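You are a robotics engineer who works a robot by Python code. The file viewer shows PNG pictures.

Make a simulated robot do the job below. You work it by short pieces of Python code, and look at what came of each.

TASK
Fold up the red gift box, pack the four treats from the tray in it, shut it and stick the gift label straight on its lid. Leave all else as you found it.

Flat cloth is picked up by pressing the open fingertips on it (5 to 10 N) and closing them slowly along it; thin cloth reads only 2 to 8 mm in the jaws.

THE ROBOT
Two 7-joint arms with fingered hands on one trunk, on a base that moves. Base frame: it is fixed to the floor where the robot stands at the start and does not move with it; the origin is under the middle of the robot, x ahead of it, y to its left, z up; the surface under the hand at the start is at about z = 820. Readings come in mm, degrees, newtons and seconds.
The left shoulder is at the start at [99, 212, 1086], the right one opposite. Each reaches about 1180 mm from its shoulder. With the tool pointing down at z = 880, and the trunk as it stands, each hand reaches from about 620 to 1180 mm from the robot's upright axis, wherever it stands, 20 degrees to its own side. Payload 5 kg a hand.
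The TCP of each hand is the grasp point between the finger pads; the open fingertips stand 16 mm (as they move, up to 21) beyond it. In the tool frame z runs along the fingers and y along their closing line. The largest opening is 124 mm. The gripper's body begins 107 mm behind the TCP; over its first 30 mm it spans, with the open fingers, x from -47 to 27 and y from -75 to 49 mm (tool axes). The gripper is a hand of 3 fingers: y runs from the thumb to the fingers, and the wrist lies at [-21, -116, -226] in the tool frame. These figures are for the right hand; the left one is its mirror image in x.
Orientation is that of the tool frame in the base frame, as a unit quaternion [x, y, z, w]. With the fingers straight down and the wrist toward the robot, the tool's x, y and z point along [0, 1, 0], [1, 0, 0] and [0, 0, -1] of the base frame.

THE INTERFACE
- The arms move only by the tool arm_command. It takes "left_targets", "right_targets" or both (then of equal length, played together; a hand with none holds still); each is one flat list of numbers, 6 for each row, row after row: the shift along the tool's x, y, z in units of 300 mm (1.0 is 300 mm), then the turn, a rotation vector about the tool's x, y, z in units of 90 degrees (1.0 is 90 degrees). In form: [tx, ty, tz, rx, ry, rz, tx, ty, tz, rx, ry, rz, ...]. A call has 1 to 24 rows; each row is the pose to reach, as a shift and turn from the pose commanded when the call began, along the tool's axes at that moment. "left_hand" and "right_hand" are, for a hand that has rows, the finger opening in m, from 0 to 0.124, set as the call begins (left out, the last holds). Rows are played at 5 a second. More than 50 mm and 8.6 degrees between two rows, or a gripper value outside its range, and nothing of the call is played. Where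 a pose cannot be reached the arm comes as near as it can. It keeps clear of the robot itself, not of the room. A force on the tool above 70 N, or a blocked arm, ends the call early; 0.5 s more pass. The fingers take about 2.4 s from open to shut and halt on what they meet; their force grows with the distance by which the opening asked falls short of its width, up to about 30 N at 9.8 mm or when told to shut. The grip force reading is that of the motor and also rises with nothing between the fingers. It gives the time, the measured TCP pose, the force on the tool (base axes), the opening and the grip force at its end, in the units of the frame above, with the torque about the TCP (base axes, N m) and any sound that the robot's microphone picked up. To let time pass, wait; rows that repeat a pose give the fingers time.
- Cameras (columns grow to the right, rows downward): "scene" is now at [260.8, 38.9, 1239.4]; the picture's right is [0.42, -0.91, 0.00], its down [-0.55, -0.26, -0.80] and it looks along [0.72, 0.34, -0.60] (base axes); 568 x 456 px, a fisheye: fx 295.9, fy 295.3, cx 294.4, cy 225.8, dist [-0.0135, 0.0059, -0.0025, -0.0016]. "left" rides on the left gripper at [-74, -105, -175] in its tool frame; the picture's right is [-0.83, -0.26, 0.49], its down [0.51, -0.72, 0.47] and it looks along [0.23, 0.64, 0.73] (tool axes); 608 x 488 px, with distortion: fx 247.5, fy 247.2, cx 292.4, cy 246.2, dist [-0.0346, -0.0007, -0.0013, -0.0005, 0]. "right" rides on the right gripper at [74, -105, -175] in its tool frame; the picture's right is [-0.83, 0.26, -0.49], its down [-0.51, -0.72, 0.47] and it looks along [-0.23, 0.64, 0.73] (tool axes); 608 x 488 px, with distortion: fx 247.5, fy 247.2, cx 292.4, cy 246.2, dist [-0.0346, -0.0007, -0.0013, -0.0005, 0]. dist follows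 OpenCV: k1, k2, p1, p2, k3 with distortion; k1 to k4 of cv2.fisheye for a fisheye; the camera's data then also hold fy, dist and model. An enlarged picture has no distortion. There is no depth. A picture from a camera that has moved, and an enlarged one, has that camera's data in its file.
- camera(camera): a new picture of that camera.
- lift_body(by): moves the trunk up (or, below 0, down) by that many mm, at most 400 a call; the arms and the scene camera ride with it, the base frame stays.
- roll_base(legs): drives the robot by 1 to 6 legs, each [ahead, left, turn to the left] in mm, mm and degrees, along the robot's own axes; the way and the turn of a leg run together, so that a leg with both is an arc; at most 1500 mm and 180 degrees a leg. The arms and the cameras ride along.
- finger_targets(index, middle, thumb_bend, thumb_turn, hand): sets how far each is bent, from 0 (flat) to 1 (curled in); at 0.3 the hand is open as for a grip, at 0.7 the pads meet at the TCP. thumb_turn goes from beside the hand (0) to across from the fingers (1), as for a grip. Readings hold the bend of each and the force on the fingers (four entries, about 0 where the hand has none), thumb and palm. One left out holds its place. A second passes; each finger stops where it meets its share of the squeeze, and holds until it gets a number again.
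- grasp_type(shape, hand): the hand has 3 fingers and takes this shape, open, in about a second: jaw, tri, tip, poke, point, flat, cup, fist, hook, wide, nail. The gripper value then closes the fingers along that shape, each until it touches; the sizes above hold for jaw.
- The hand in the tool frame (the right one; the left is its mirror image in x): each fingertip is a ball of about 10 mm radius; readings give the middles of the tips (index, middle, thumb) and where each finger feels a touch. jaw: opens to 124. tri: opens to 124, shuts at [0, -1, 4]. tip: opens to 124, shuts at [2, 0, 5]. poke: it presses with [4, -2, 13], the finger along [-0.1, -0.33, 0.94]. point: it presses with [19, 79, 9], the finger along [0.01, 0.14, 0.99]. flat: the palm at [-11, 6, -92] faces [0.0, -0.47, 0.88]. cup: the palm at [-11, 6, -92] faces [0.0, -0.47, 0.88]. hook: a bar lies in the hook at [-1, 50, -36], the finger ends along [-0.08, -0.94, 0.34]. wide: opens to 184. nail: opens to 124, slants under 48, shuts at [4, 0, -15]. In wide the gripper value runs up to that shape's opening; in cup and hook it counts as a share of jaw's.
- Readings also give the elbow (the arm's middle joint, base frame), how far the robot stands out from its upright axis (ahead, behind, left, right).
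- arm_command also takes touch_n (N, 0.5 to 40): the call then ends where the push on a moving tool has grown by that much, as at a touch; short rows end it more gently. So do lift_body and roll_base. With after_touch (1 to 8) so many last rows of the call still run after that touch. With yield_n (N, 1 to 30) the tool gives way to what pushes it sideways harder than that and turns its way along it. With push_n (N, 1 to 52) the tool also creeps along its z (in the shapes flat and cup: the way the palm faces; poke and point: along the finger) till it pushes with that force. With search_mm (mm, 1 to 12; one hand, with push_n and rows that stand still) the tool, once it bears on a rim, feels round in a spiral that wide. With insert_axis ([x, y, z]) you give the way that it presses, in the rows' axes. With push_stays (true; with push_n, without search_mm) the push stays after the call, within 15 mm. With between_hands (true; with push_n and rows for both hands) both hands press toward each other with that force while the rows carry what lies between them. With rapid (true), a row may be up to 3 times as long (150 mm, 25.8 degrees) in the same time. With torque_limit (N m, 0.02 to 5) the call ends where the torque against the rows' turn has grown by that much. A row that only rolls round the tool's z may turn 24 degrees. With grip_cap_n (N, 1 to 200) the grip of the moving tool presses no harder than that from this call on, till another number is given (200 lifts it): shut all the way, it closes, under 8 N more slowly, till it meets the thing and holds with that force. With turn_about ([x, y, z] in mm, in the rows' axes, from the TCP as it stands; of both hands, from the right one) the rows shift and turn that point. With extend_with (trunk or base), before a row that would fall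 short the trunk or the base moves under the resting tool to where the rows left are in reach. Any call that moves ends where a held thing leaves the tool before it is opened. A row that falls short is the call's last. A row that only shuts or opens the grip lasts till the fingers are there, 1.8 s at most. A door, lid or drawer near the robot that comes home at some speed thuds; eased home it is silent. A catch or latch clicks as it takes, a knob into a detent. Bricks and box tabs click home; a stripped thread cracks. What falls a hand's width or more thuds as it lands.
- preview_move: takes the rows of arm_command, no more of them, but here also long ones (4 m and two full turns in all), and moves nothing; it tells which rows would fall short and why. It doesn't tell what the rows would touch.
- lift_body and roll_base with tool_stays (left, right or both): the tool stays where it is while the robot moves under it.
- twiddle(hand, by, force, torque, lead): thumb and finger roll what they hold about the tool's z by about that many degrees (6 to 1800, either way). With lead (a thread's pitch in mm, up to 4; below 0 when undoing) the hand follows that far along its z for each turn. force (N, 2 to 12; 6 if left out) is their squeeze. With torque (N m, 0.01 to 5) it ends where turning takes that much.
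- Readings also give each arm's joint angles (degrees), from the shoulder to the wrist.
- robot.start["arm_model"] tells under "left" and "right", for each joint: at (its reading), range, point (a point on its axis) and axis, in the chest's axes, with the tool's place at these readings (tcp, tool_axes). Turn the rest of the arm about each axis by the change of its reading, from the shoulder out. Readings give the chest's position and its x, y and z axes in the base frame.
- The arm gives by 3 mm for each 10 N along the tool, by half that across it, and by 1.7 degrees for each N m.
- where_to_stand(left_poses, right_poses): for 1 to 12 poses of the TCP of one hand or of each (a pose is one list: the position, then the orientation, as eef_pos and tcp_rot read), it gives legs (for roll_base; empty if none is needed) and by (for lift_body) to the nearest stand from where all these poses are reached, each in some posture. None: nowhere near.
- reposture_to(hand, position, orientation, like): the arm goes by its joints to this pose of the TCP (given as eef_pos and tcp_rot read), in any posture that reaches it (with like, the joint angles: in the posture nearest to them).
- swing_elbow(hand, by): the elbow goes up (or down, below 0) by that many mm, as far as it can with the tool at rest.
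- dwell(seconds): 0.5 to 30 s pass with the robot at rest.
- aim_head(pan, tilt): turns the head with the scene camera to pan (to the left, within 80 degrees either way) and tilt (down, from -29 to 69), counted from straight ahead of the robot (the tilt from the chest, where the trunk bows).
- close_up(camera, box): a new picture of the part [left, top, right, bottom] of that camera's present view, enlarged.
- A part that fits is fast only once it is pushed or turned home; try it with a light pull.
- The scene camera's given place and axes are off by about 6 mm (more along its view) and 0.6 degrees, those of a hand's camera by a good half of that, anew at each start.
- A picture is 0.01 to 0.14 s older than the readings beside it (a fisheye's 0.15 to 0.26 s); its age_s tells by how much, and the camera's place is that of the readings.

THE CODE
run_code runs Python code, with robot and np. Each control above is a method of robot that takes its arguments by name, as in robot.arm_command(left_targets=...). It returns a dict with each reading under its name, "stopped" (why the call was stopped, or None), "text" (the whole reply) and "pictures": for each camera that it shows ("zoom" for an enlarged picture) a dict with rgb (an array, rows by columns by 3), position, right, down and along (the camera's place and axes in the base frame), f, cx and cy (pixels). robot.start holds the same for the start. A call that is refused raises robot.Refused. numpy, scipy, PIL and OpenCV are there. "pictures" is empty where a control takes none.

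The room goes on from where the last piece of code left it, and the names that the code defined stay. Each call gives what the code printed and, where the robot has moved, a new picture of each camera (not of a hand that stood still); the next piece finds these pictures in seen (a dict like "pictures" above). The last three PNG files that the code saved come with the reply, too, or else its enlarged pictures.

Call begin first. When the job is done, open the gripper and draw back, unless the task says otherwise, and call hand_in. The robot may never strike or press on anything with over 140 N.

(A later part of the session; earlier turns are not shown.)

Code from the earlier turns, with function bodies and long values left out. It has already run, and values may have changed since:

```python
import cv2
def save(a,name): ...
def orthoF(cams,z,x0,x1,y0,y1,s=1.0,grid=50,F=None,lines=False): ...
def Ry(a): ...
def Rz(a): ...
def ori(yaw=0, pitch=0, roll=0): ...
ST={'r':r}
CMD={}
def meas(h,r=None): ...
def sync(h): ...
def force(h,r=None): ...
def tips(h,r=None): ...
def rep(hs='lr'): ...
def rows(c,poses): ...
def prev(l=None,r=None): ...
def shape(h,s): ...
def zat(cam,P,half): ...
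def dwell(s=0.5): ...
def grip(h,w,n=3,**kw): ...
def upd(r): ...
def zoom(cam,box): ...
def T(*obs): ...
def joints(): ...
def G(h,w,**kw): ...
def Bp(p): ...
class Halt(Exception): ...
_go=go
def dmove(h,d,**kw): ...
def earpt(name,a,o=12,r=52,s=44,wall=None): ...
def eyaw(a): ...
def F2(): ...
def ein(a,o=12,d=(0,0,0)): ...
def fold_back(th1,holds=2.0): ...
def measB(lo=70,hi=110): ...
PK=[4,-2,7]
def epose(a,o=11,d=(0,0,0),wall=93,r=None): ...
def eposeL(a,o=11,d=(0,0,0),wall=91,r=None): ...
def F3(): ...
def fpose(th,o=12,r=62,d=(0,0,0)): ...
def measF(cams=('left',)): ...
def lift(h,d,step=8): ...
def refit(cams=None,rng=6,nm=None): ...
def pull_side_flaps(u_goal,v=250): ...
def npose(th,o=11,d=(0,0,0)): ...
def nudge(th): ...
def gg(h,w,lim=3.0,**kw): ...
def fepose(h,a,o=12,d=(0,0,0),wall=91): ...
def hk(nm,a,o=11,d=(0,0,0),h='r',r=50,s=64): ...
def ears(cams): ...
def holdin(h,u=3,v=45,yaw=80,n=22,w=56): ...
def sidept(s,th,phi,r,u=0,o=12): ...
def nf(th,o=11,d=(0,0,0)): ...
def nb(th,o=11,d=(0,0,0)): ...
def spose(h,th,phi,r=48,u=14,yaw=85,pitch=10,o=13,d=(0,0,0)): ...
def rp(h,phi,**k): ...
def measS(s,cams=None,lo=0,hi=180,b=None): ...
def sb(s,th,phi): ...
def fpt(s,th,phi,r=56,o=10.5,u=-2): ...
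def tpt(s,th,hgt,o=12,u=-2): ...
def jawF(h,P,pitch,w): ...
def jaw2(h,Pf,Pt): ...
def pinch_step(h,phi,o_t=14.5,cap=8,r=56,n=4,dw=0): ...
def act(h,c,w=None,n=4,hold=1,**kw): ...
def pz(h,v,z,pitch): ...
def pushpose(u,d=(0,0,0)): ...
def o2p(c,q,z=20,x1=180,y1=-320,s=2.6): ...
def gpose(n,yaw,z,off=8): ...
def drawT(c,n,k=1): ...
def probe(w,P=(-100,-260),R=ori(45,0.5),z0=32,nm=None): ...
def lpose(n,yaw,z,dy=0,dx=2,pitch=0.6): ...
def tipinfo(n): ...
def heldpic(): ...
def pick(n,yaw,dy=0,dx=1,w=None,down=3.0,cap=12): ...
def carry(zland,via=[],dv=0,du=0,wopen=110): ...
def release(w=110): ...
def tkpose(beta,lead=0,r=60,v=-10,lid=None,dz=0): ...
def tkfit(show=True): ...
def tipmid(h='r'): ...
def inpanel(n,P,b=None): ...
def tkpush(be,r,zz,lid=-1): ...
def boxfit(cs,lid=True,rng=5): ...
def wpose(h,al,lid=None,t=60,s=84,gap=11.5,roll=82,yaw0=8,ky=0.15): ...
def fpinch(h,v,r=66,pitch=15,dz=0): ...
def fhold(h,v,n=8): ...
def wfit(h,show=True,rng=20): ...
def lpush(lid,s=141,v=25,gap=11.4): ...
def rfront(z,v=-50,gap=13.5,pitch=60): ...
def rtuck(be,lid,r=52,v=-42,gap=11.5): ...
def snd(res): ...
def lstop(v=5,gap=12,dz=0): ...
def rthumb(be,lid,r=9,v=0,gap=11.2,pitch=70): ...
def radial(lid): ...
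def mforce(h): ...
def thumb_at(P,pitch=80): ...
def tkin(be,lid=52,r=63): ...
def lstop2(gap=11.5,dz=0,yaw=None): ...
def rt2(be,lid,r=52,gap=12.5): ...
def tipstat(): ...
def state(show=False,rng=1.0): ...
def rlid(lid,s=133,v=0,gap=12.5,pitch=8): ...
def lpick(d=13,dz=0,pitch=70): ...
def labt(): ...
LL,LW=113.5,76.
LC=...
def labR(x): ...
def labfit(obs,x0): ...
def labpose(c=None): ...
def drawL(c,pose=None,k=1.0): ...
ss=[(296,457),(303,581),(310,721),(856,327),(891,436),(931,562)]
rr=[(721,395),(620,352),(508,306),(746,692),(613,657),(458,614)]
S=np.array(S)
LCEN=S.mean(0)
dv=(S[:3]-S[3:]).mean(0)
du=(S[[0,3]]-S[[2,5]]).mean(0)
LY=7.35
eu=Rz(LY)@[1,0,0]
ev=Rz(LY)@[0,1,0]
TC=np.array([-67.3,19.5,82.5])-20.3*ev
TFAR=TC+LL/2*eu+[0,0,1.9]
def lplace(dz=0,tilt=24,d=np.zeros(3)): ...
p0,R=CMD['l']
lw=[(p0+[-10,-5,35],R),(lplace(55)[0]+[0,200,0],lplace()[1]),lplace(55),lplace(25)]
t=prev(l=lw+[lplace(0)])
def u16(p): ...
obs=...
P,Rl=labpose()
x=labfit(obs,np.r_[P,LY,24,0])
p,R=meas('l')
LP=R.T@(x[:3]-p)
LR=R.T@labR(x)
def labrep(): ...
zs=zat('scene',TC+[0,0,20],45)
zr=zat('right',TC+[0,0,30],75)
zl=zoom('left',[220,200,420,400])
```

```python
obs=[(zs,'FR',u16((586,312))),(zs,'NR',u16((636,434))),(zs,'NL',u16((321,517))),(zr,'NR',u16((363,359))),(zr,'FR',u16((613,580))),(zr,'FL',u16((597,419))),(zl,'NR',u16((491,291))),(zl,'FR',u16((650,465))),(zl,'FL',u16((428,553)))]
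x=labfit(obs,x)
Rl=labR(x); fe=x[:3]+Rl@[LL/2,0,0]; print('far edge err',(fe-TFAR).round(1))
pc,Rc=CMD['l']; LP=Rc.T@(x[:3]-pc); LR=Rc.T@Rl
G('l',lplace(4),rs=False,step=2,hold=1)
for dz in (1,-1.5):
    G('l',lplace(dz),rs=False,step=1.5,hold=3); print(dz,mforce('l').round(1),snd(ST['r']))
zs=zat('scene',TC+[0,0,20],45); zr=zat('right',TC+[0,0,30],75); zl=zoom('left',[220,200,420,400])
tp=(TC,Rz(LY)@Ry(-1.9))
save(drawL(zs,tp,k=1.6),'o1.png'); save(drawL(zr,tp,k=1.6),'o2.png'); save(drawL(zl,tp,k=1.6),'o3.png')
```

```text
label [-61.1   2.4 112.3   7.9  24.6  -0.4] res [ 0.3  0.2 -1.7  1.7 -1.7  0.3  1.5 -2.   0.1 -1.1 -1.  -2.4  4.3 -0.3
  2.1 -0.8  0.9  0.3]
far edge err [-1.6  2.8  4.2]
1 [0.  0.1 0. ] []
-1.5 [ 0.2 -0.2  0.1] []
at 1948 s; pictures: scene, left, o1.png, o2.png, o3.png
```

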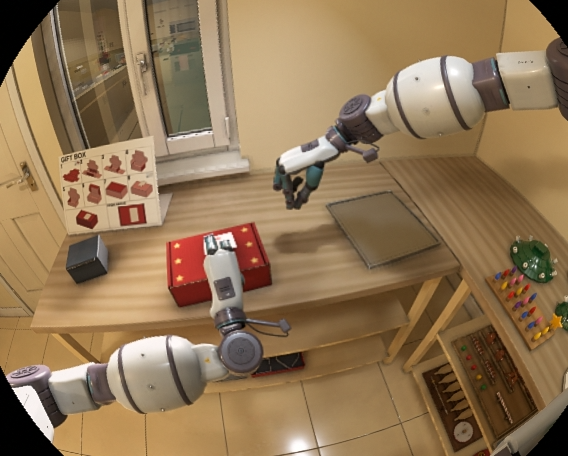

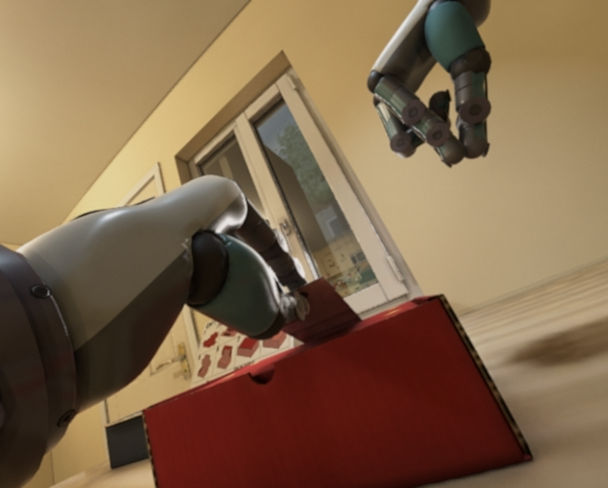

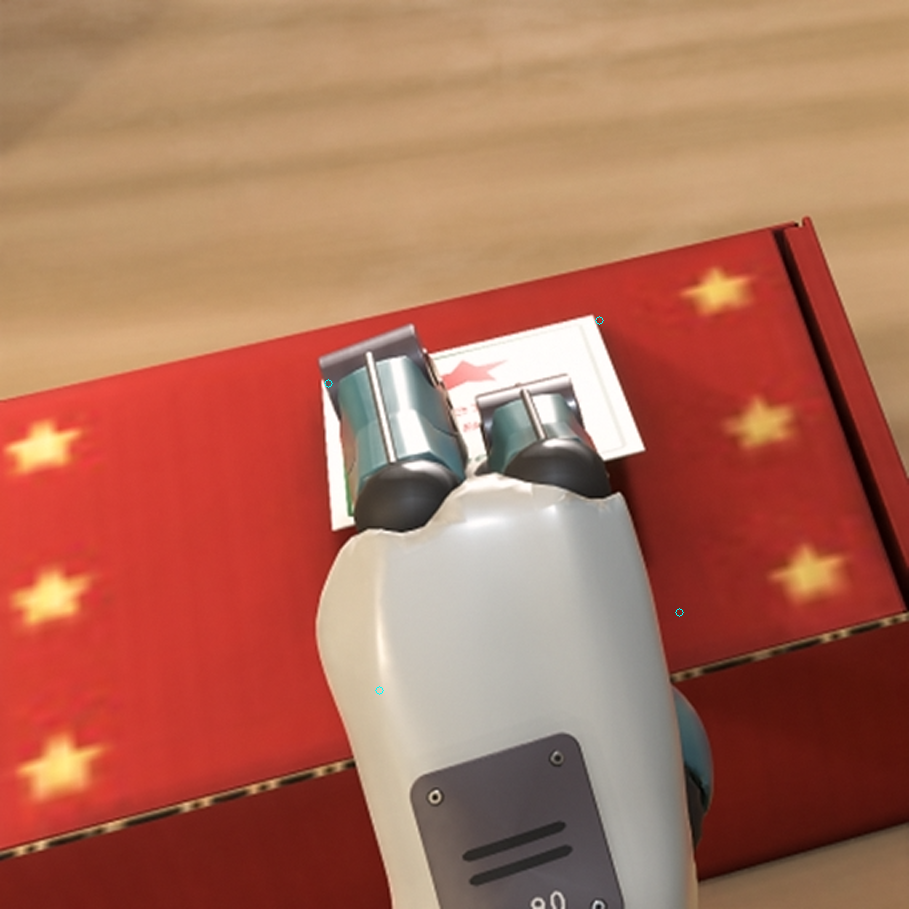

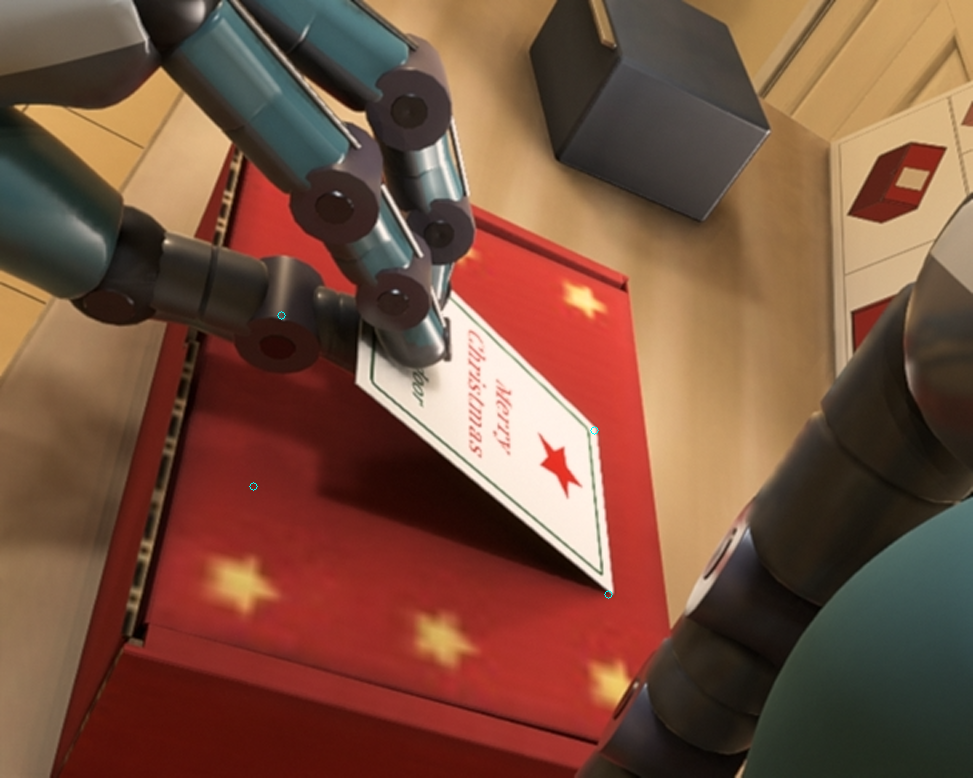

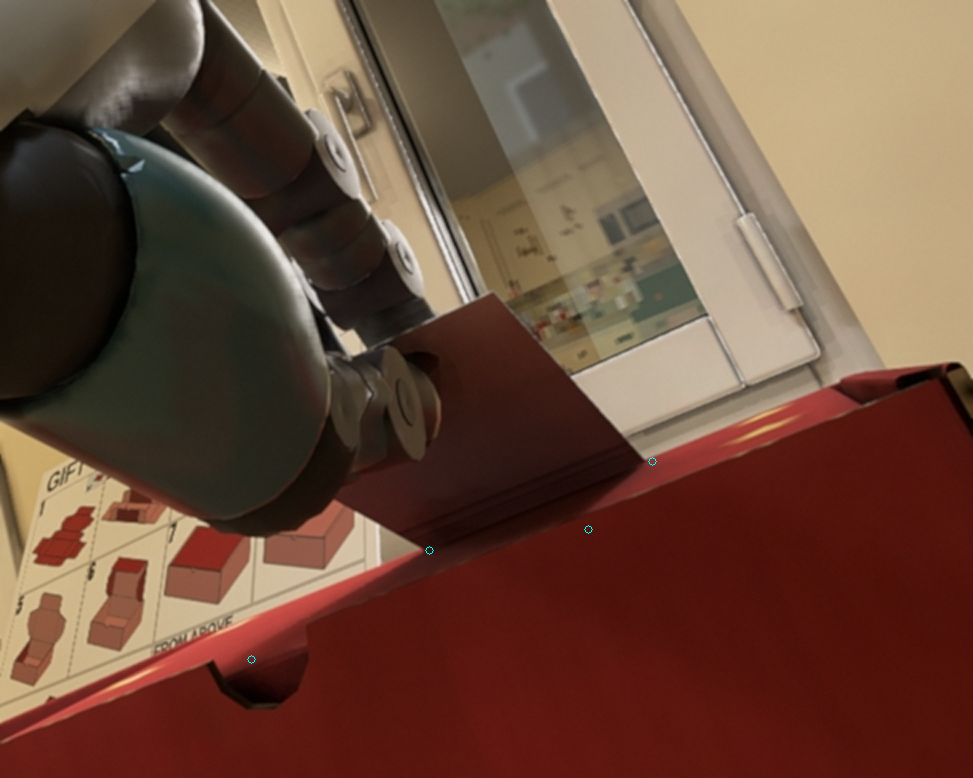

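```python
RT=np.array(ST['r']['right_fingertips']); RM=(RT[0]+RT[2])/2; d=RT[0]-RT[2]; ry=LY+90-np.degrees(np.arctan2(d[0],d[1])); print(RM,ry)
RR=ori(ry,0.5)
def rpin(P): return (np.asarray(P,float)-RR@RM,RR)
A=TFAR-9.5*eu+1.0*ev+[0,0,16.3]
rw=[rpin(A+[10,-60,75]),rpin(A+[5,0,45]),rpin(A+[0,0,9])]
t=prev(r=rw); print(t); assert 'fall short' not in t
G('r',rw[:2],step=16); G('r',rw[2],step=7,hold=1); rep('r')
res=dmove('r',[0,0,-13],step=1.5,touch_n=1.2); rep('r'); print((tips('r')[[0,2]]-A).round(1))
zl=zoom('left',[240,200,440,400]); save(drawL(zl,tp,k=1.3),'o3.png'); zs=zat('scene',TC+[0,0,20],45); save(drawL(zs,tp,k=1.3),'o1.png'); zr=zat('right',TC+[0,0,20],110); save(drawL(zr,tp,k=1.3),'o2.png')
```

```text
[ 1.15 -2.7   4.6 ] 74.73013505195956
every row is in reach
right fingertips at the last pose, as now bent (base frame): [[841.0, 79.0, 928.0], [859.0, 70.0, 990.0], [848.0, 63.0, 929.0]]
r t 1955.9 p [-16.7   9.9 113.2] ypr [75.1  0.5  0.2] F [-0.6  0.3  0.3] w 0.2 ff [0.0, 0.0, 0.0, 0.1, 0.1, 0.0] tips [[-19.6, 16.1, 107.7], [-4.7, 1.8, 170.3], [-17.4, -0.7, 109.5]]
  >> stopped in row 4 (right hand): the force on the tool changed by as much as was asked; the commanded pose now lies on the row's line, as far along as the tool got
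r t 1957.3 p [-15.8   9.2 110. ] ypr [75.1  0.5  0.2] F [ 0.1  0.7 -0.5] w 0.2 ff [0.1, 0.0, 0.1, 0.0, 0.2, 0.0] tips [[-18.7, 15.4, 104.5], [-3.7, 1.1, 167.1], [-16.4, -1.4, 106.3]]
[[-0.7  8.9  3.8]
 [ 1.5 -7.8  5.6]]
at 1958 s; pictures: scene, right, o3.png, o1.png, o2.png
```

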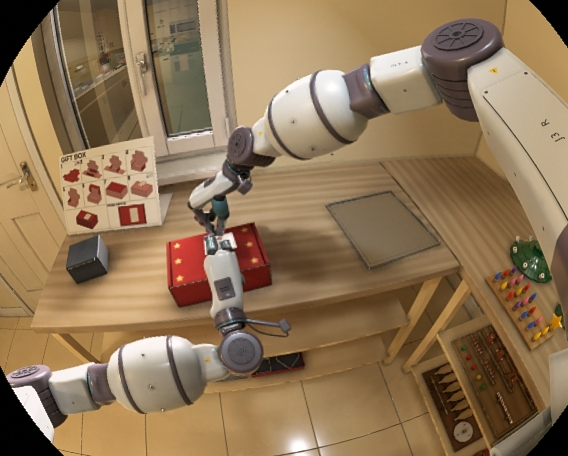

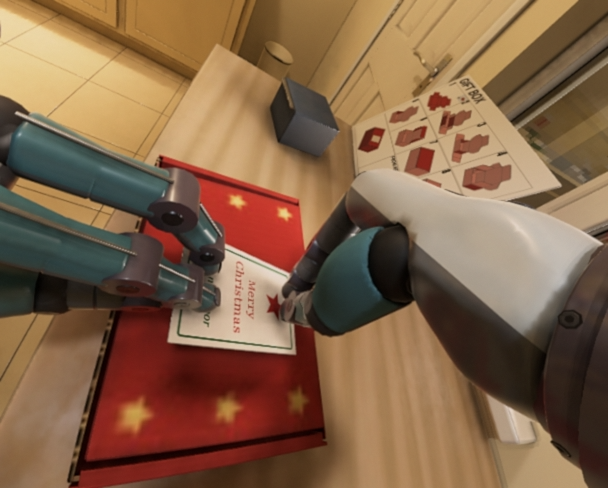

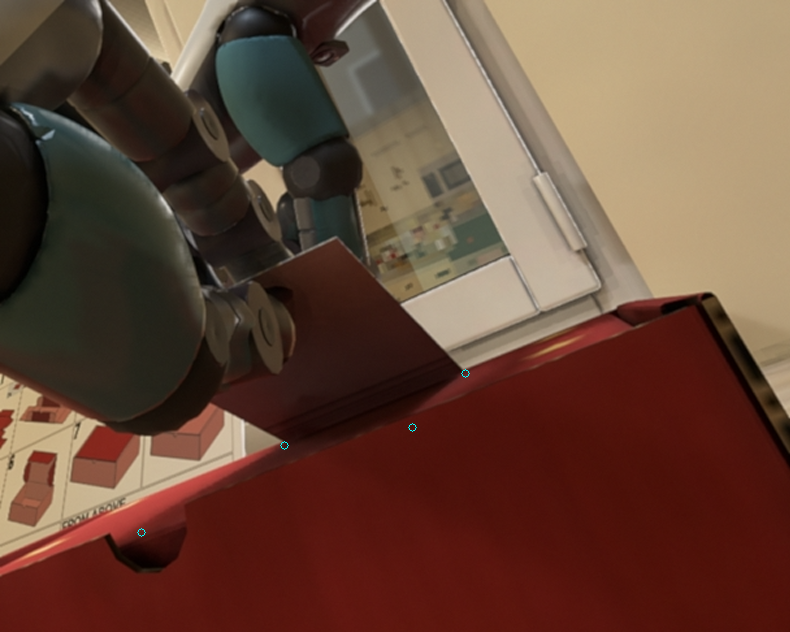

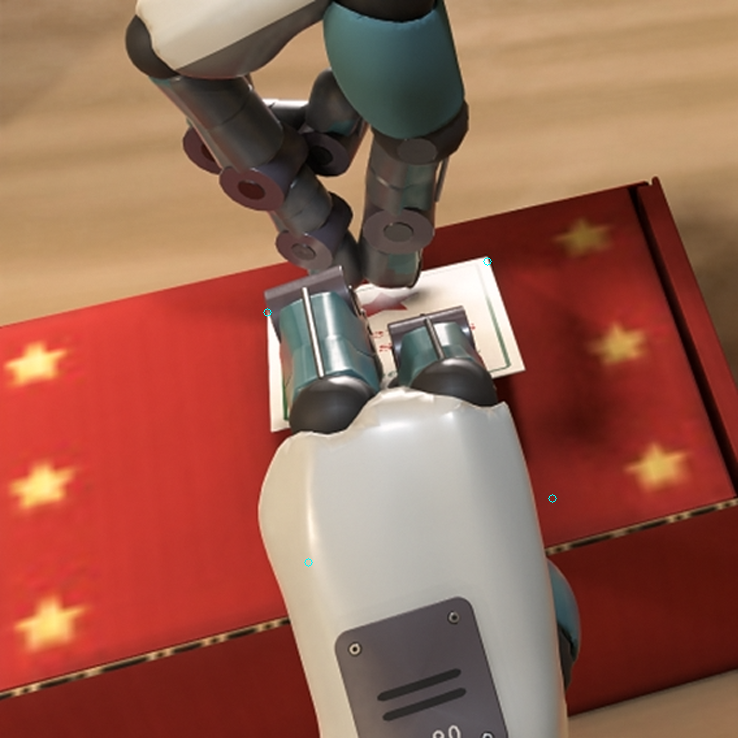

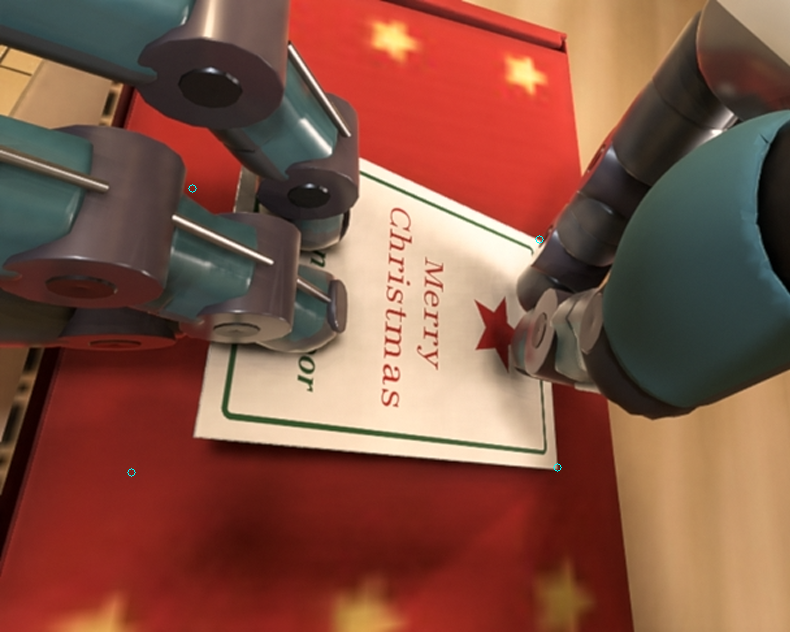

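```python
res=upd(robot.arm_command(right_targets=[0.0]*6*6,push_n=3,push_stays=True)); sync('r'); rep('r'); print(mforce('r').round(1))
grip('l',12,n=4); rep('l'); print(mforce('r').round(1))
sync('l')
for i in range(3):
    try: _go(l=(CMD['l'][0]-8*eu+[0,0,-1.5],None),step=2.5,hold=1,tol=20)
    except Halt as e: print(e)
    print(force('l').round(1),force('r').round(1),meas('r')[0].round(1),snd(ST['r']))
zs=zat('scene',TC+[0,0,20],45); save(drawL(zs,tp,k=1.3),'o1.png'); zr=zat('right',TC+[0,0,20],110); save(drawL(zr,tp,k=1.3),'o2.png')
```

```text
r t 1961.6 p [-15.4   9.2 109.6] ypr [75.1  0.5  0.1] F [ 0.4 -0.1  1.6] w 0.2 ff [0.0, 0.0, 0.0, 0.0, 0.0, 0.0] tips [[-18.4, 15.4, 104.0], [-3.5, 1.1, 166.7], [-16.1, -1.4, 105.9]]
[ 0.8 -0.2  2.6]
l t 1963.8 p [-101.9  -11.1  127.1] ypr [ 18.8  70.  -11.4] F [-1.   0.4 -0.5] w 10.7 ff [0.0, 0.0, 0.0, 0.1, 0.4, 0.1] tips [[-90.8, -17.0, 140.0], [-94.3, 6.1, 138.6], [-104.3, -12.5, 108.8]]
[0.4 0.1 2. ]
[-0.4  0.3 -0.8] [ 0.5 -0.1  2.4] [-15.4  10.2 107.3] []
[-1.  -0.4 -0.3] [1.4 0.5 2.4] [-17.8  10.9 108.4] []
[ 0.1  0.1 -0.8] [-1.4 -0.1  2.6] [-16.1   8.4 106.4] []
at 1969 s; pictures: scene, right, left, o1.png, o2.png
```

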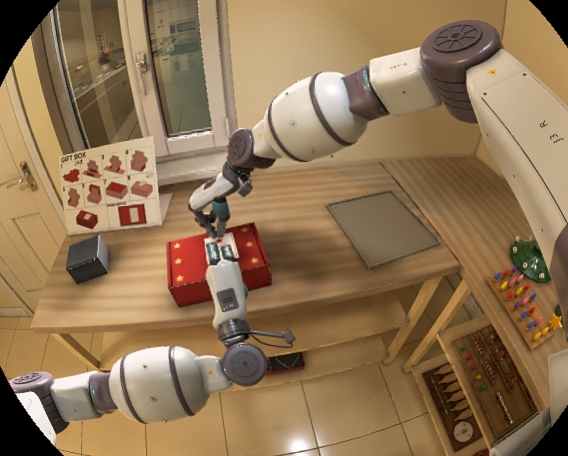

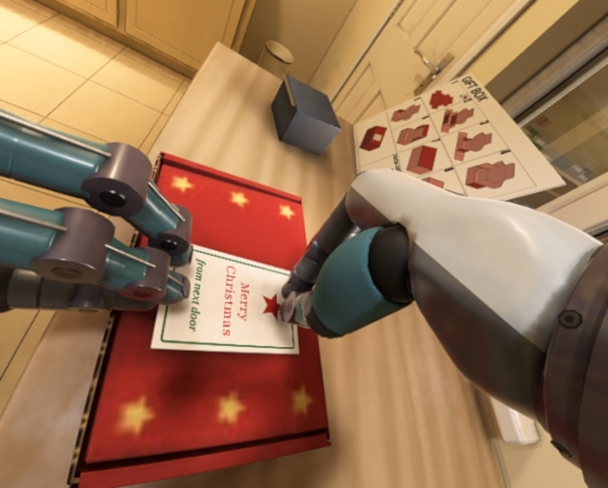

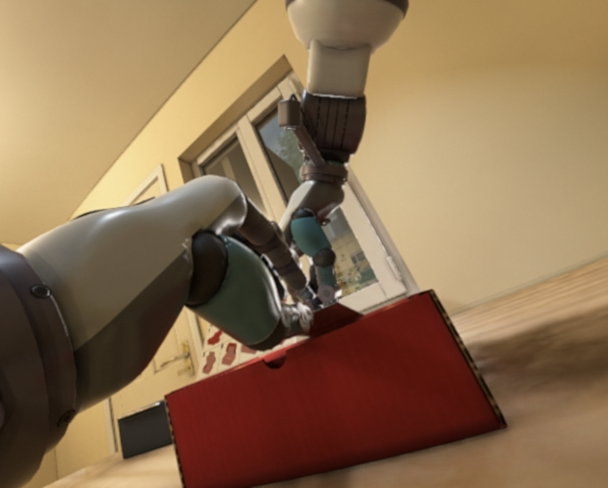

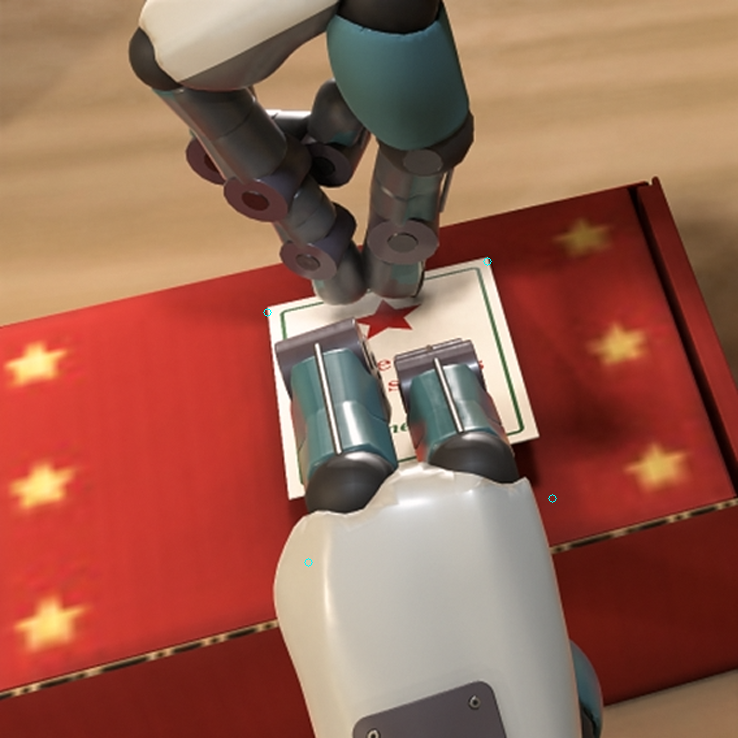

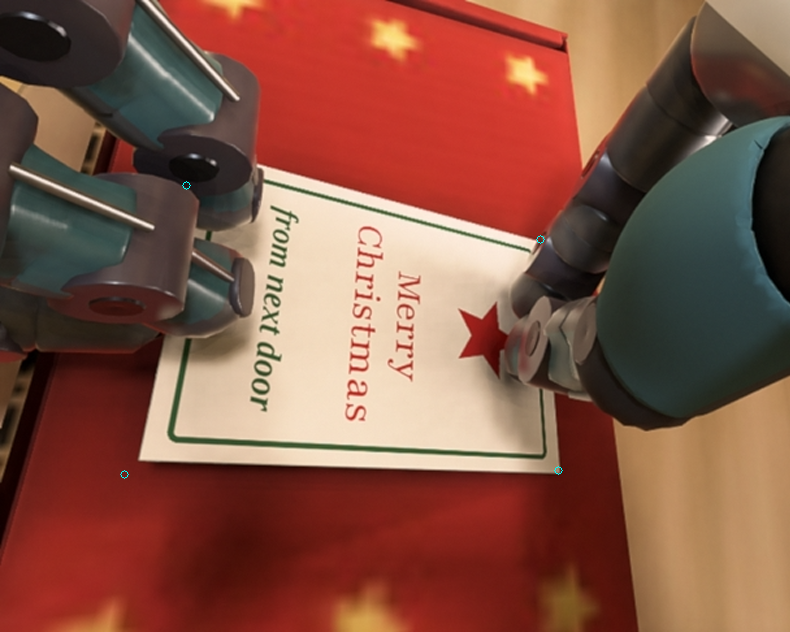

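```python
for i in range(3):
    try: _go(l=(CMD['l'][0]-8*eu+[0,0,0],None),step=2.5,hold=1,tol=20)
    except Halt as e: print(e)
    print(force('l').round(1),force('r').round(1),meas('r')[0].round(1),snd(ST['r']))
_go(l=[(CMD['l'][0]-35*eu+[0,0,20],None)],step=12,tol=20)
G('l',(np.array([-200,190,170.]),ori(-15,55)),rs=False,lh=40); dwell(0.5); rep('r')
zs=zat('scene',TC+[0,0,20],45); save(drawL(zs,tp,k=1.3),'o1.png'); zr=zat('right',TC+[0,0,20],110); save(drawL(zr,tp,k=1.3),'o2.png'); zl=zat('left',TC,70); save(drawL(zl,tp,k=1.3),'o3.png')
```

```text
[ 0.4 -0.1 -0.1] [-0.1 -0.8  1.4] [-17.5   9.8 102.7] []
[-0.6  0.2  0. ] [-0.5  0.4  3.1] [-17.5  10.1 102.7] []
[ 1.   0.1 -0.6] [-1.4 -1.   2.4] [-17.5  10.1 102.7] []
r t 1978.1 p [-17.8  10.2 102.7] ypr [75.1  0.5  0.2] F [-0.6  0.4  3. ] w 0.2 ff [0.1, 0.0, 0.1, 0.1, 0.0, 0.0] tips [[-20.6, 14.4, 97.3], [-5.7, 2.0, 159.8], [-20.1, -2.1, 98.9]]
at 1979 s; pictures: scene, right, left, o1.png, o2.png, o3.png
```

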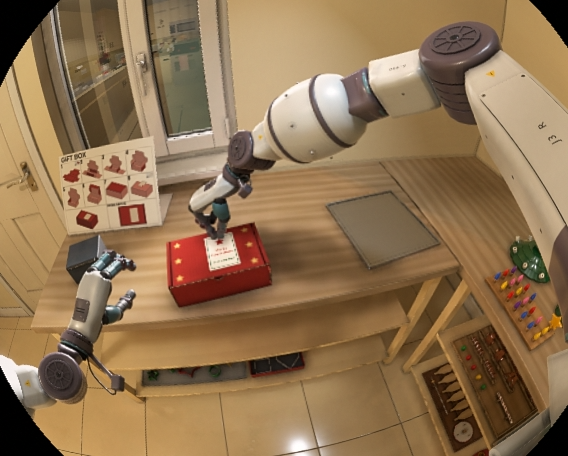

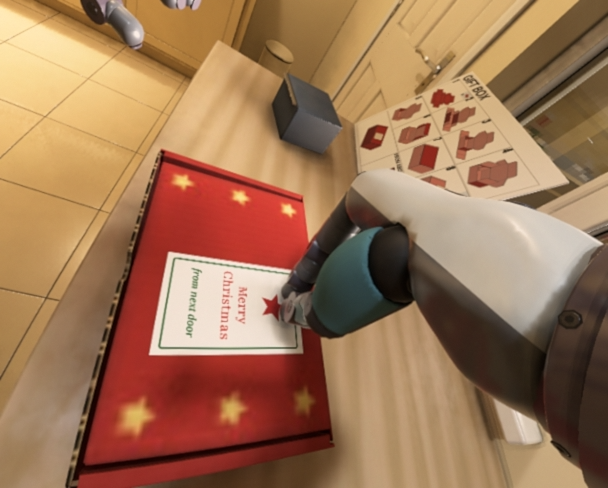

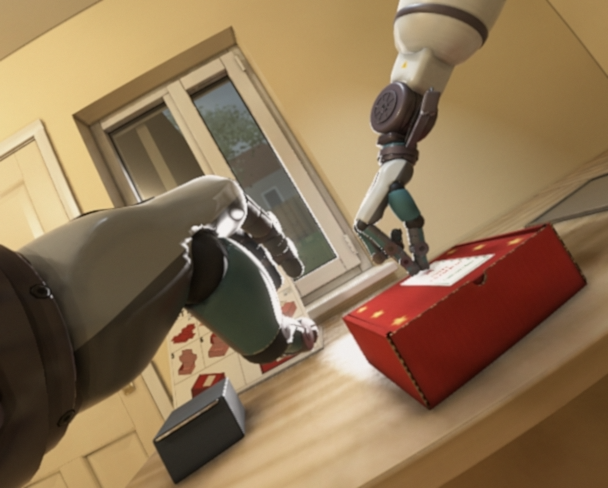

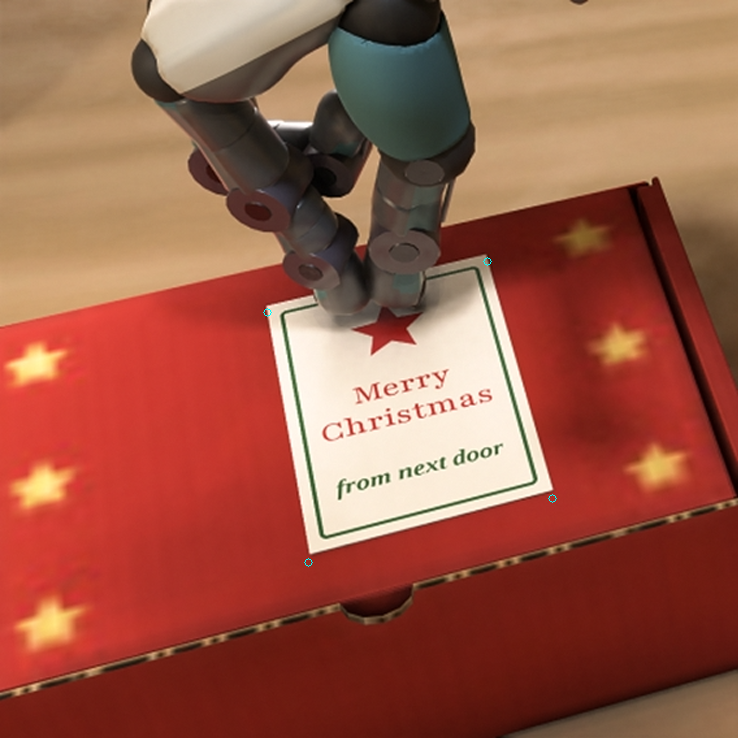

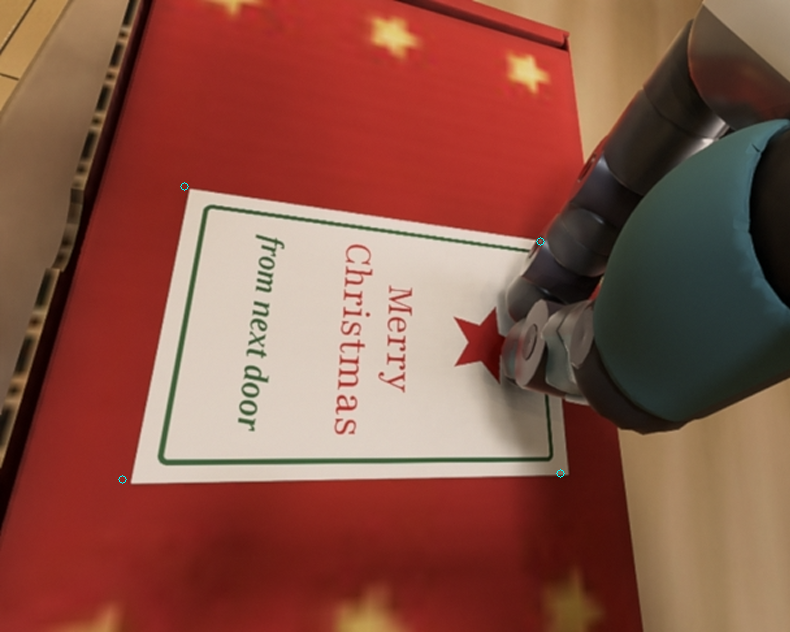

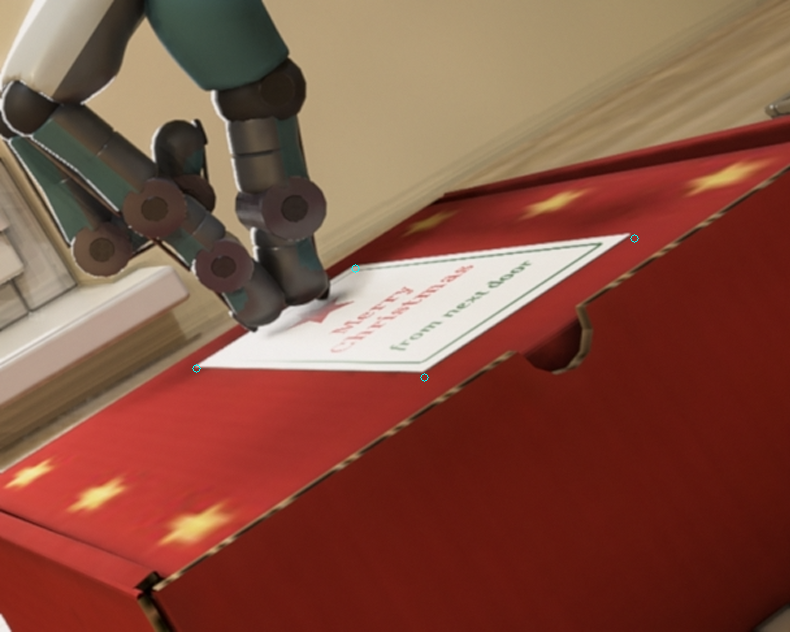

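```python
sync('r')
res=upd(robot.arm_command(right_targets=[0.0]*6*10,push_n=10)); sync('r'); print(mforce('r').round(1),snd(res))
lift('r',[0,0,14],step=5)
LCN=TC+2*eu
def presslab(a,b,n=12):
    P=LCN+a*eu+b*ev+[0,0,a*0.033+13.0]
    G('r',rpin(P+[0,0,11]),step=15); G('r',rpin(P+[0,0,3]),step=5,rs=False)
    res=upd(robot.arm_command(right_targets=[0.0]*6*13,push_n=n)); sync('r'); f=mforce('r'); print((a,b),force('r').round(1),f.round(1),(tips('r')[0]-P).round(1),snd(res),res['stopped'])
    lift('r',[0,0,12],step=6)
for a,b in ((0,0),(-42,0),(-42,20),(0,20),(42,20),(42,-20),(0,-20),(-42,-20),(0,0)): presslab(a,b)
G('r',[(CMD['r'][0]+[0,0,50],RR),(np.array([-60,-170,190.]),ori(75,8))]); dwell(0.5)
zs=zat('scene',Bp([0,0,70]),65); save(cv2.resize(zs['rgb'],None,fx=1.6,fy=1.6,interpolation=cv2.INTER_CUBIC),'o1.png'); zr=zat('right',TC,110); save(zr['rgb'],'o2.png'); zl=zat('left',TC+[-30,20,-20],110); save(zl['rgb'],'o3.png')
```

```text
[-0.7 -0.9  9.5] []
  resync r [ 1.7 -0.4 -5.3] 0.3
(0, 0) [-2.4 -1.2 11. ] [-1.4 -1.5 10.9] [-1.5  6.5 -0.7] [] None
  resync r [ 0.   1.4 -6.4] 0.2
(-42, 0) [-1.1 -2.3 11. ] [-0.8 -1.6 10.8] [-1.1  5.2 -0.7] [] None
  resync r [ 0.7 -0.2 -4.8] 0.4
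(-42, 20) [-0.3 -1.4 12.4] [-0.7 -1.6 10.9] [-1.6  7.8 -0.8] [] None
  resync r [-0.8 -0.6 -4.1] 0.3
(0, 20) [-0.2 -1.3 11.9] [-0.7 -1.2 11. ] [ 1.   6.4 -0.8] [] None
  resync r [-0.7  0.7 -5.6] 0.3
(42, 20) [ 0.  -1.9 11.5] [-0.3 -1.2 11.2] [-0.9  5.2 -0.5] [] None
  resync r [-0.3  0.1 -5.7] 0.3
(42, -20) [-0.9 -1.1 12.4] [-0.8 -1.8 11. ] [-1.8  5.7  0.5] [] None
  resync r [ 0.2  1.  -6.5] 0.4
(0, -20) [ 0.1 -1.7 11.4] [-0.9 -1.4 11.3] [-1.3  6.2 -0.6] [] None
  resync r [ 0.1 -0.7 -6. ] 0.4
(-42, -20) [-0.4  0.7 12.8] [-0.5 -1.1 11. ] [-1.8  7.  -0.5] [] None
  resync r [ 1.1  0.1 -5.3] 0.2
(0, 0) [-1.4 -2.5 10.8] [-0.8 -1.6 11.2] [-1.1  6.8 -0.1] [] None
  resync r [-0.  -0.8 -6.3] 0.3
at 2046 s; pictures: scene, right, o1.png, o2.png, o3.png
```

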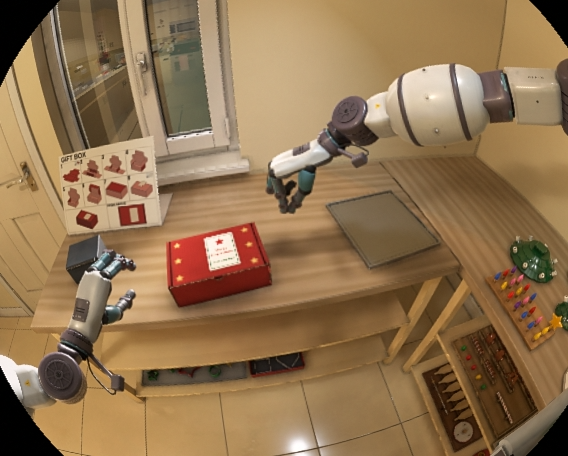

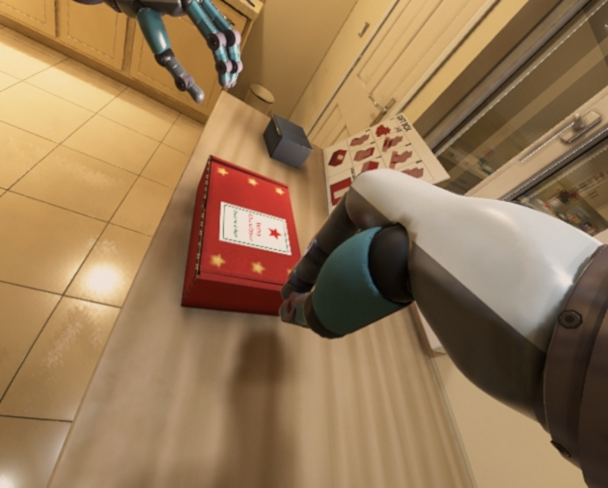

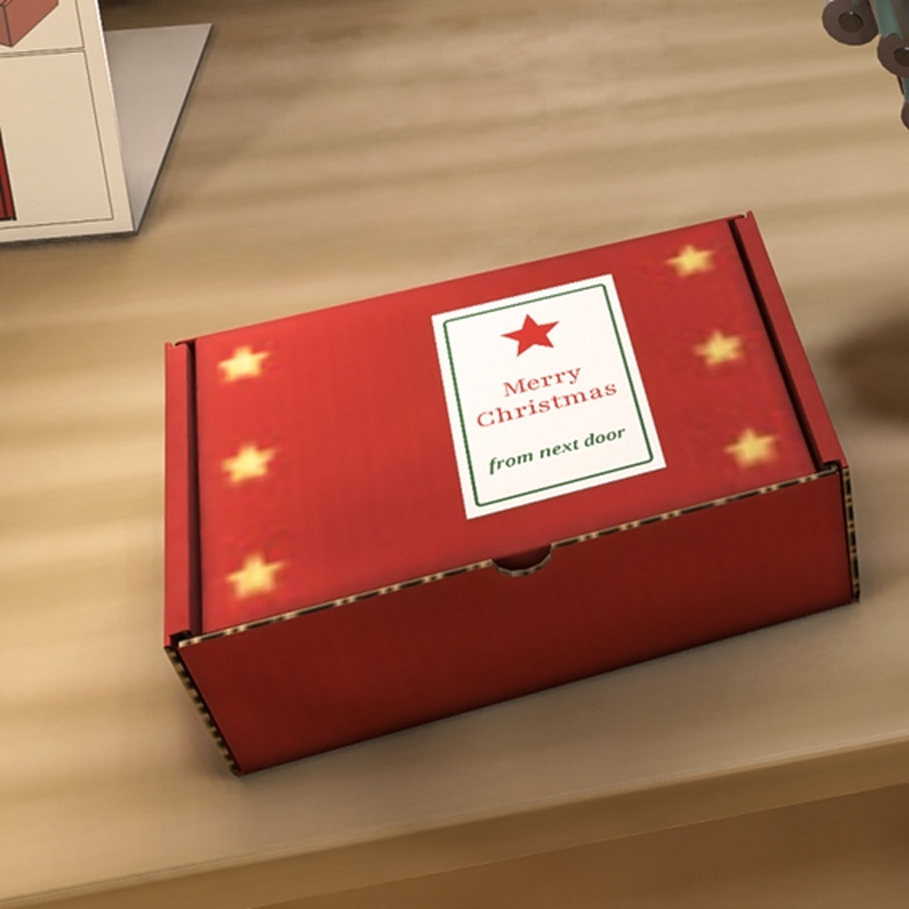

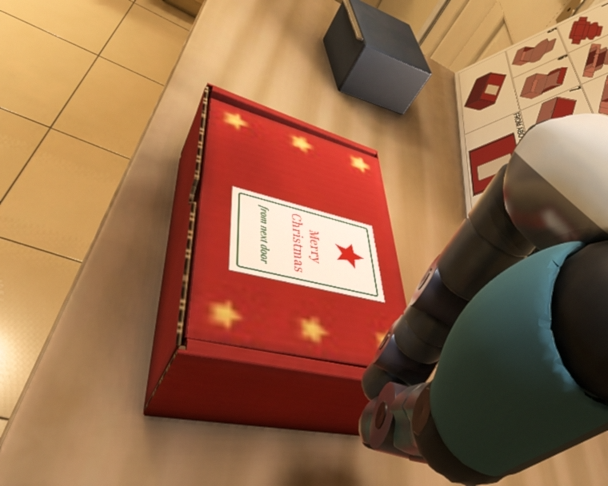

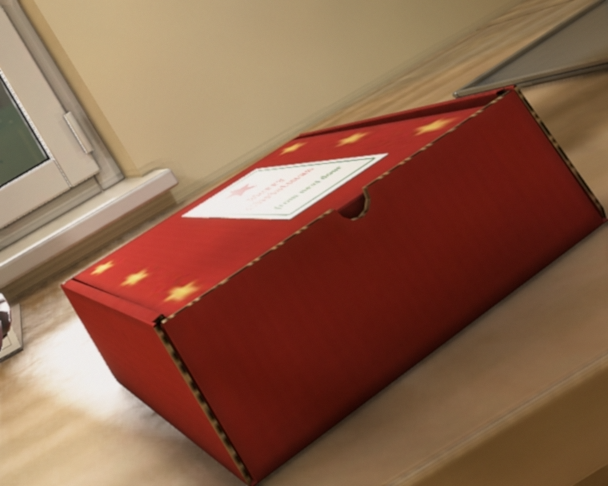

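```python
def labcheck(name='o1.png'):
    zs=zat('scene',Bp([0,0,70]),65)
    im=orthoF(zs,83,-175,45,-125,165,s=3,grid=0); g=im.astype(float)
    wm=((g[...,2]>170)&(g[...,1]>170)&(g[...,0]>200)).astype(np.uint8); wm=cv2.morphologyEx(wm,cv2.MORPH_CLOSE,np.ones((15,15),np.uint8))
    cn=max(cv2.findContours(wm,cv2.RETR_EXTERNAL,cv2.CHAIN_APPROX_NONE)[0],key=cv2.contourArea); (cx,cy),(w,h),an=cv2.minAreaRect(cn)
    an=(an+45)%90-45; lc=np.array([45-cy/3,165-cx/3])
    ym=((g[...,0]>215)&(g[...,1]>150)&(g[...,2]<135)&(cv2.dilate(wm,np.ones((9,9),np.uint8))==0)).astype(np.uint8)
    n,lb,st,ce=cv2.connectedComponentsWithStats(ym); pts=np.array([[45-c[1]/3,165-c[0]/3] for c,s in zip(ce[1:],st[1:]) if 300<s[4]<2500])
    pts=pts[[min(np.linalg.norm(S[:,:2]-p,axis=1))<25 for p in pts]]
    c0=pts.mean(0); Lp=pts[pts[:,1]>c0[1]]; Rp=pts[pts[:,1]<c0[1]]; dv=Lp.mean(0)-Rp.mean(0); yw=np.degrees(np.arctan2(-dv[0],dv[1]))
    rel=Rz(-yw)[:2,:2]@(lc-c0); print('stars',len(pts),'lid',c0.round(1),round(yw,2),'label rel',rel.round(1),'angle',round(-an-yw,2),'size',round(w/3,1),round(h/3,1)); save(im,name)
labcheck()
shape('r','poke'); dwell(1.2); print(ST['r']['right_fingertips'],PK)
RP=ori(80,20); PT0=np.array(ST['r']['right_fingertips'][0])
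def rpk(P): return (np.asarray(P,float)-RP@PT0,RP)
G('r',[rpk(LCN+[0,0,60]),rpk(LCN+[0,0,20])],step=18); dmove('r',[0,0,-14],step=2,touch_n=1.5); rep('r')
res=upd(robot.arm_command(right_targets=[0.0]*6*6,push_n=5)); sync('r'); print(mforce('r').round(1),ST['r']['right_finger forces'])
p,R=CMD['r']
res=upd(robot.arm_command(right_targets=rows(CMD['r'],[(p+ev*k,R) for k in (1.5,3,4.5,6,7.5,9,9,9)]),push_n=5)); sync('r'); print(mforce('r').round(1),(meas('r')[0]-p).round(1),ST['r']['right_finger forces'])
lift('r',[0,0,25],step=6); G('r',[(CMD['r'][0]+[0,0,40],RP),(np.array([-60,-170,190.]),ori(75,12))]); dwell(0.5)
labcheck('o2.png')
```

```text
stars 6 lid [-66.3  20.1] 7.36 label rel [  2.2 -21.2] angle 0.37 size 117.6 76.3
[[3.7, 3.0, 3.9], [-12.3, -4.0, -56.1], [8.0, -3.5, -49.9]] [4, -2, 7]
  >> stopped in row 7 (right hand): the force on the tool changed by as much as was asked; the commanded pose now lies on the row's line, as far along as the tool got
r t 2058.0 p [-59.3  -4.4  95.7] ypr [79.9 20.1  0.2] F [1.  0.4 1.3] w 0.2 ff [0.7, 0.0, 0.1, 0.0, 0.1, 0.2] tips [[-63.0, -1.3, 92.7], [-51.0, -29.2, 147.0], [-70.6, -23.2, 141.4]]
[0.1 0.6 4. ] [4.6, 0.1, 0.0, 0.0, 0.1, 0.1]
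[-0.5 -1.7  4.3] [-1.4  8.2  0.4] [2.9, 0.0, 0.0, 0.1, 0.0, 0.1]
stars 6 lid [-66.4  20.2] 7.41 label rel [  2.2 -21.2] angle 0.39 size 117.7 76.3
at 2066 s; pictures: scene, right, o1.png, o2.png
```

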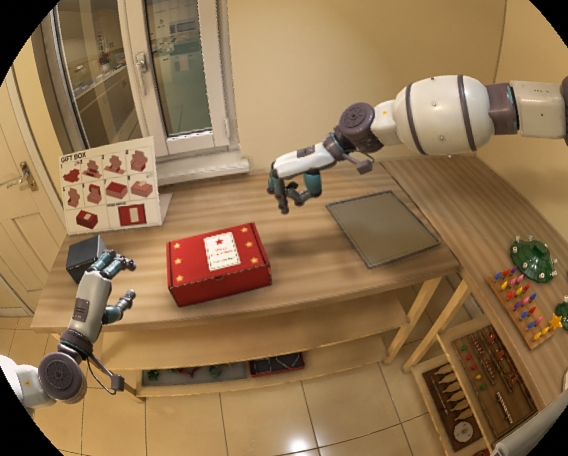

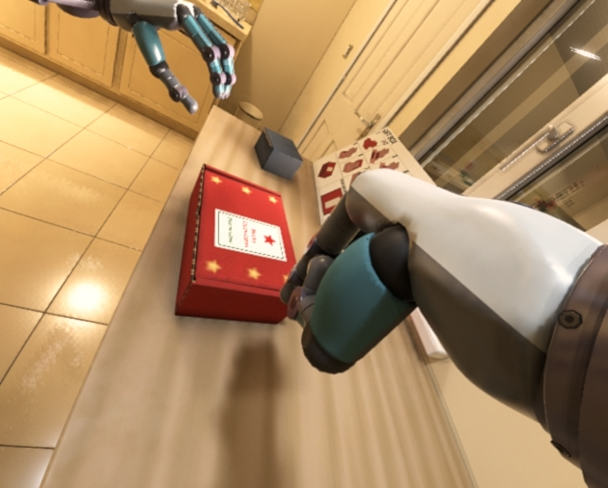

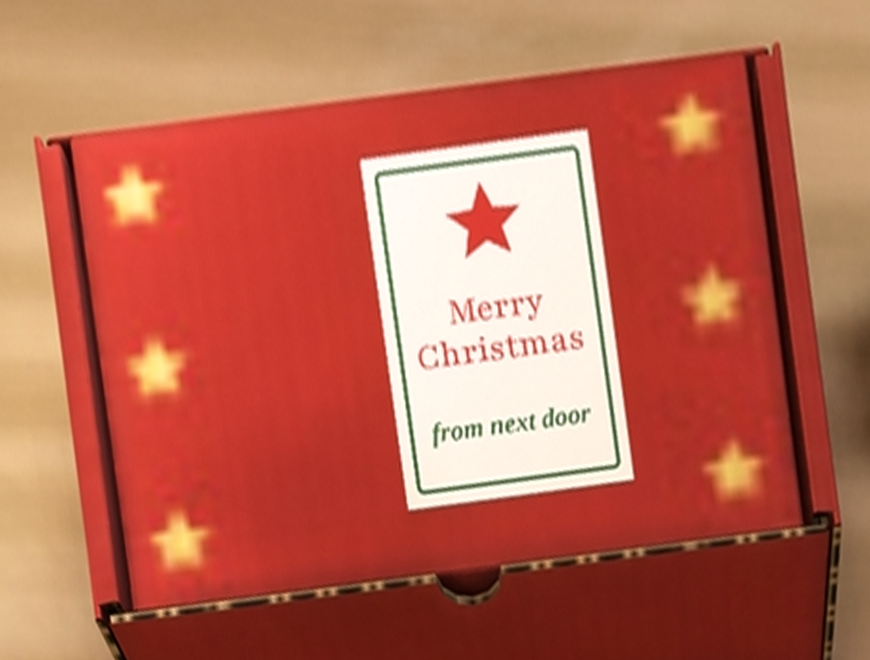

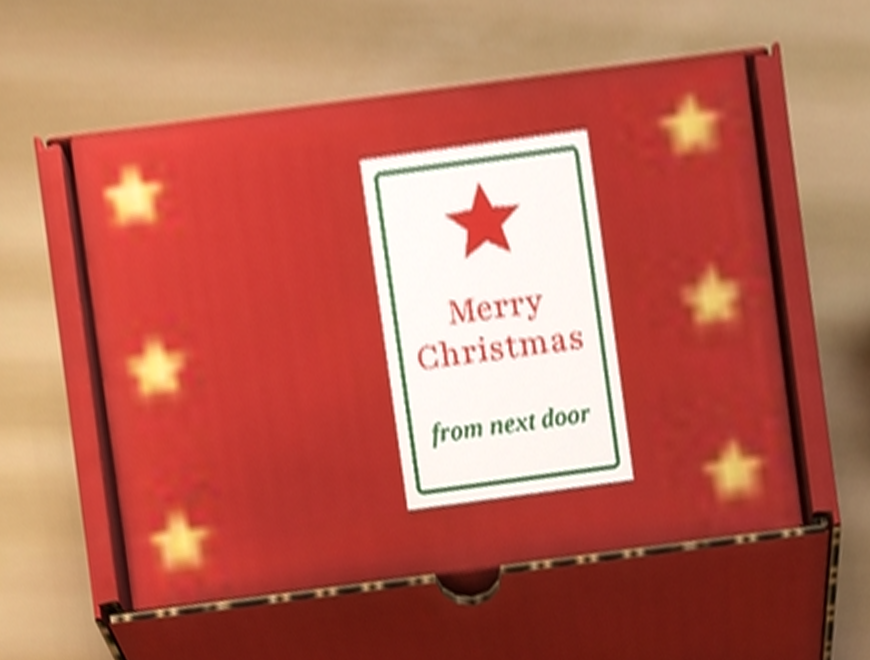

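```python
def LP3(a,b,dz=0): return LCN-1*ev+a*eu+b*ev+[0,0,a*0.033+10.3+dz]
G('r',[rpk(LP3(-46,27,50)),rpk(LP3(-46,27,9))],step=18); dmove('r',[0,0,-13],step=2,touch_n=1.5)
res=upd(robot.arm_command(right_targets=[0.0]*6*6,push_n=7)); sync('r')
cur=np.array([-46,27.])
for tgt in ((46,27),(46,9),(-46,9),(-46,-9),(46,-9),(46,-27),(-46,-27)):
    d=np.array(tgt)-cur; p,R=CMD['r']; n=max(3,int(np.ceil(np.abs(d).max()/6))); D=d[0]*eu+d[1]*ev+[0,0,d[0]*0.033]
    res=upd(robot.arm_command(right_targets=rows(CMD['r'],[(p+D*(k+1)/n,R) for k in range(n)]),push_n=7)); sync('r')
    t=tips('r')[0]-(LCN-ev); cur=np.array([t@eu,t@ev]); print(tgt,cur.round(1),t[2].round(1),force('r').round(1),res['stopped'])
    if res['stopped']: break
lift('r',[0,0,28],step=6); G('r',[(CMD['r'][0]+[0,0,50],RP),(np.array([-110,-230,220.]),ori(55,15))]); dwell(0.5)
labcheck('o2.png')
```

```text
resync r [-0.3 -0.7 -3.1] 0.4
  >> stopped in row 6 (right hand): the force on the tool changed by as much as was asked; the commanded pose now lies on the row's line, as far along as the tool got
(46, 27) [38.9 17. ] 13.6 [-1.5  0.7  6.6] None
(46, 9) [45.8 10.9] 12.9 [-1.1  0.1  7.3] None
(-46, 9) [-44.5   5.4] 11.0 [ 1.5 -0.5  8.1] None
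(-46, -9) [-46.6  -3.5] 10.2 [0.3 2.1 6.8] None
(46, -9) [ 45.2 -13.1] 12.6 [-1.6 -0.1  6.2] None
(46, -27) [ 46.4 -24.5] 12.4 [-0.5  2.5  6.5] None
(-46, -27) [-45.8 -28.8] 10.3 [ 1.7 -0.4  7.8] None
  resync r [ 0.4 -0.  -3.8] 0.2
stars 6 lid [-67.9  19.5] 7.38 label rel [  2.2 -21.2] angle 0.34 size 117.8 76.3
at 2096 s; pictures: scene, right, o2.png
```

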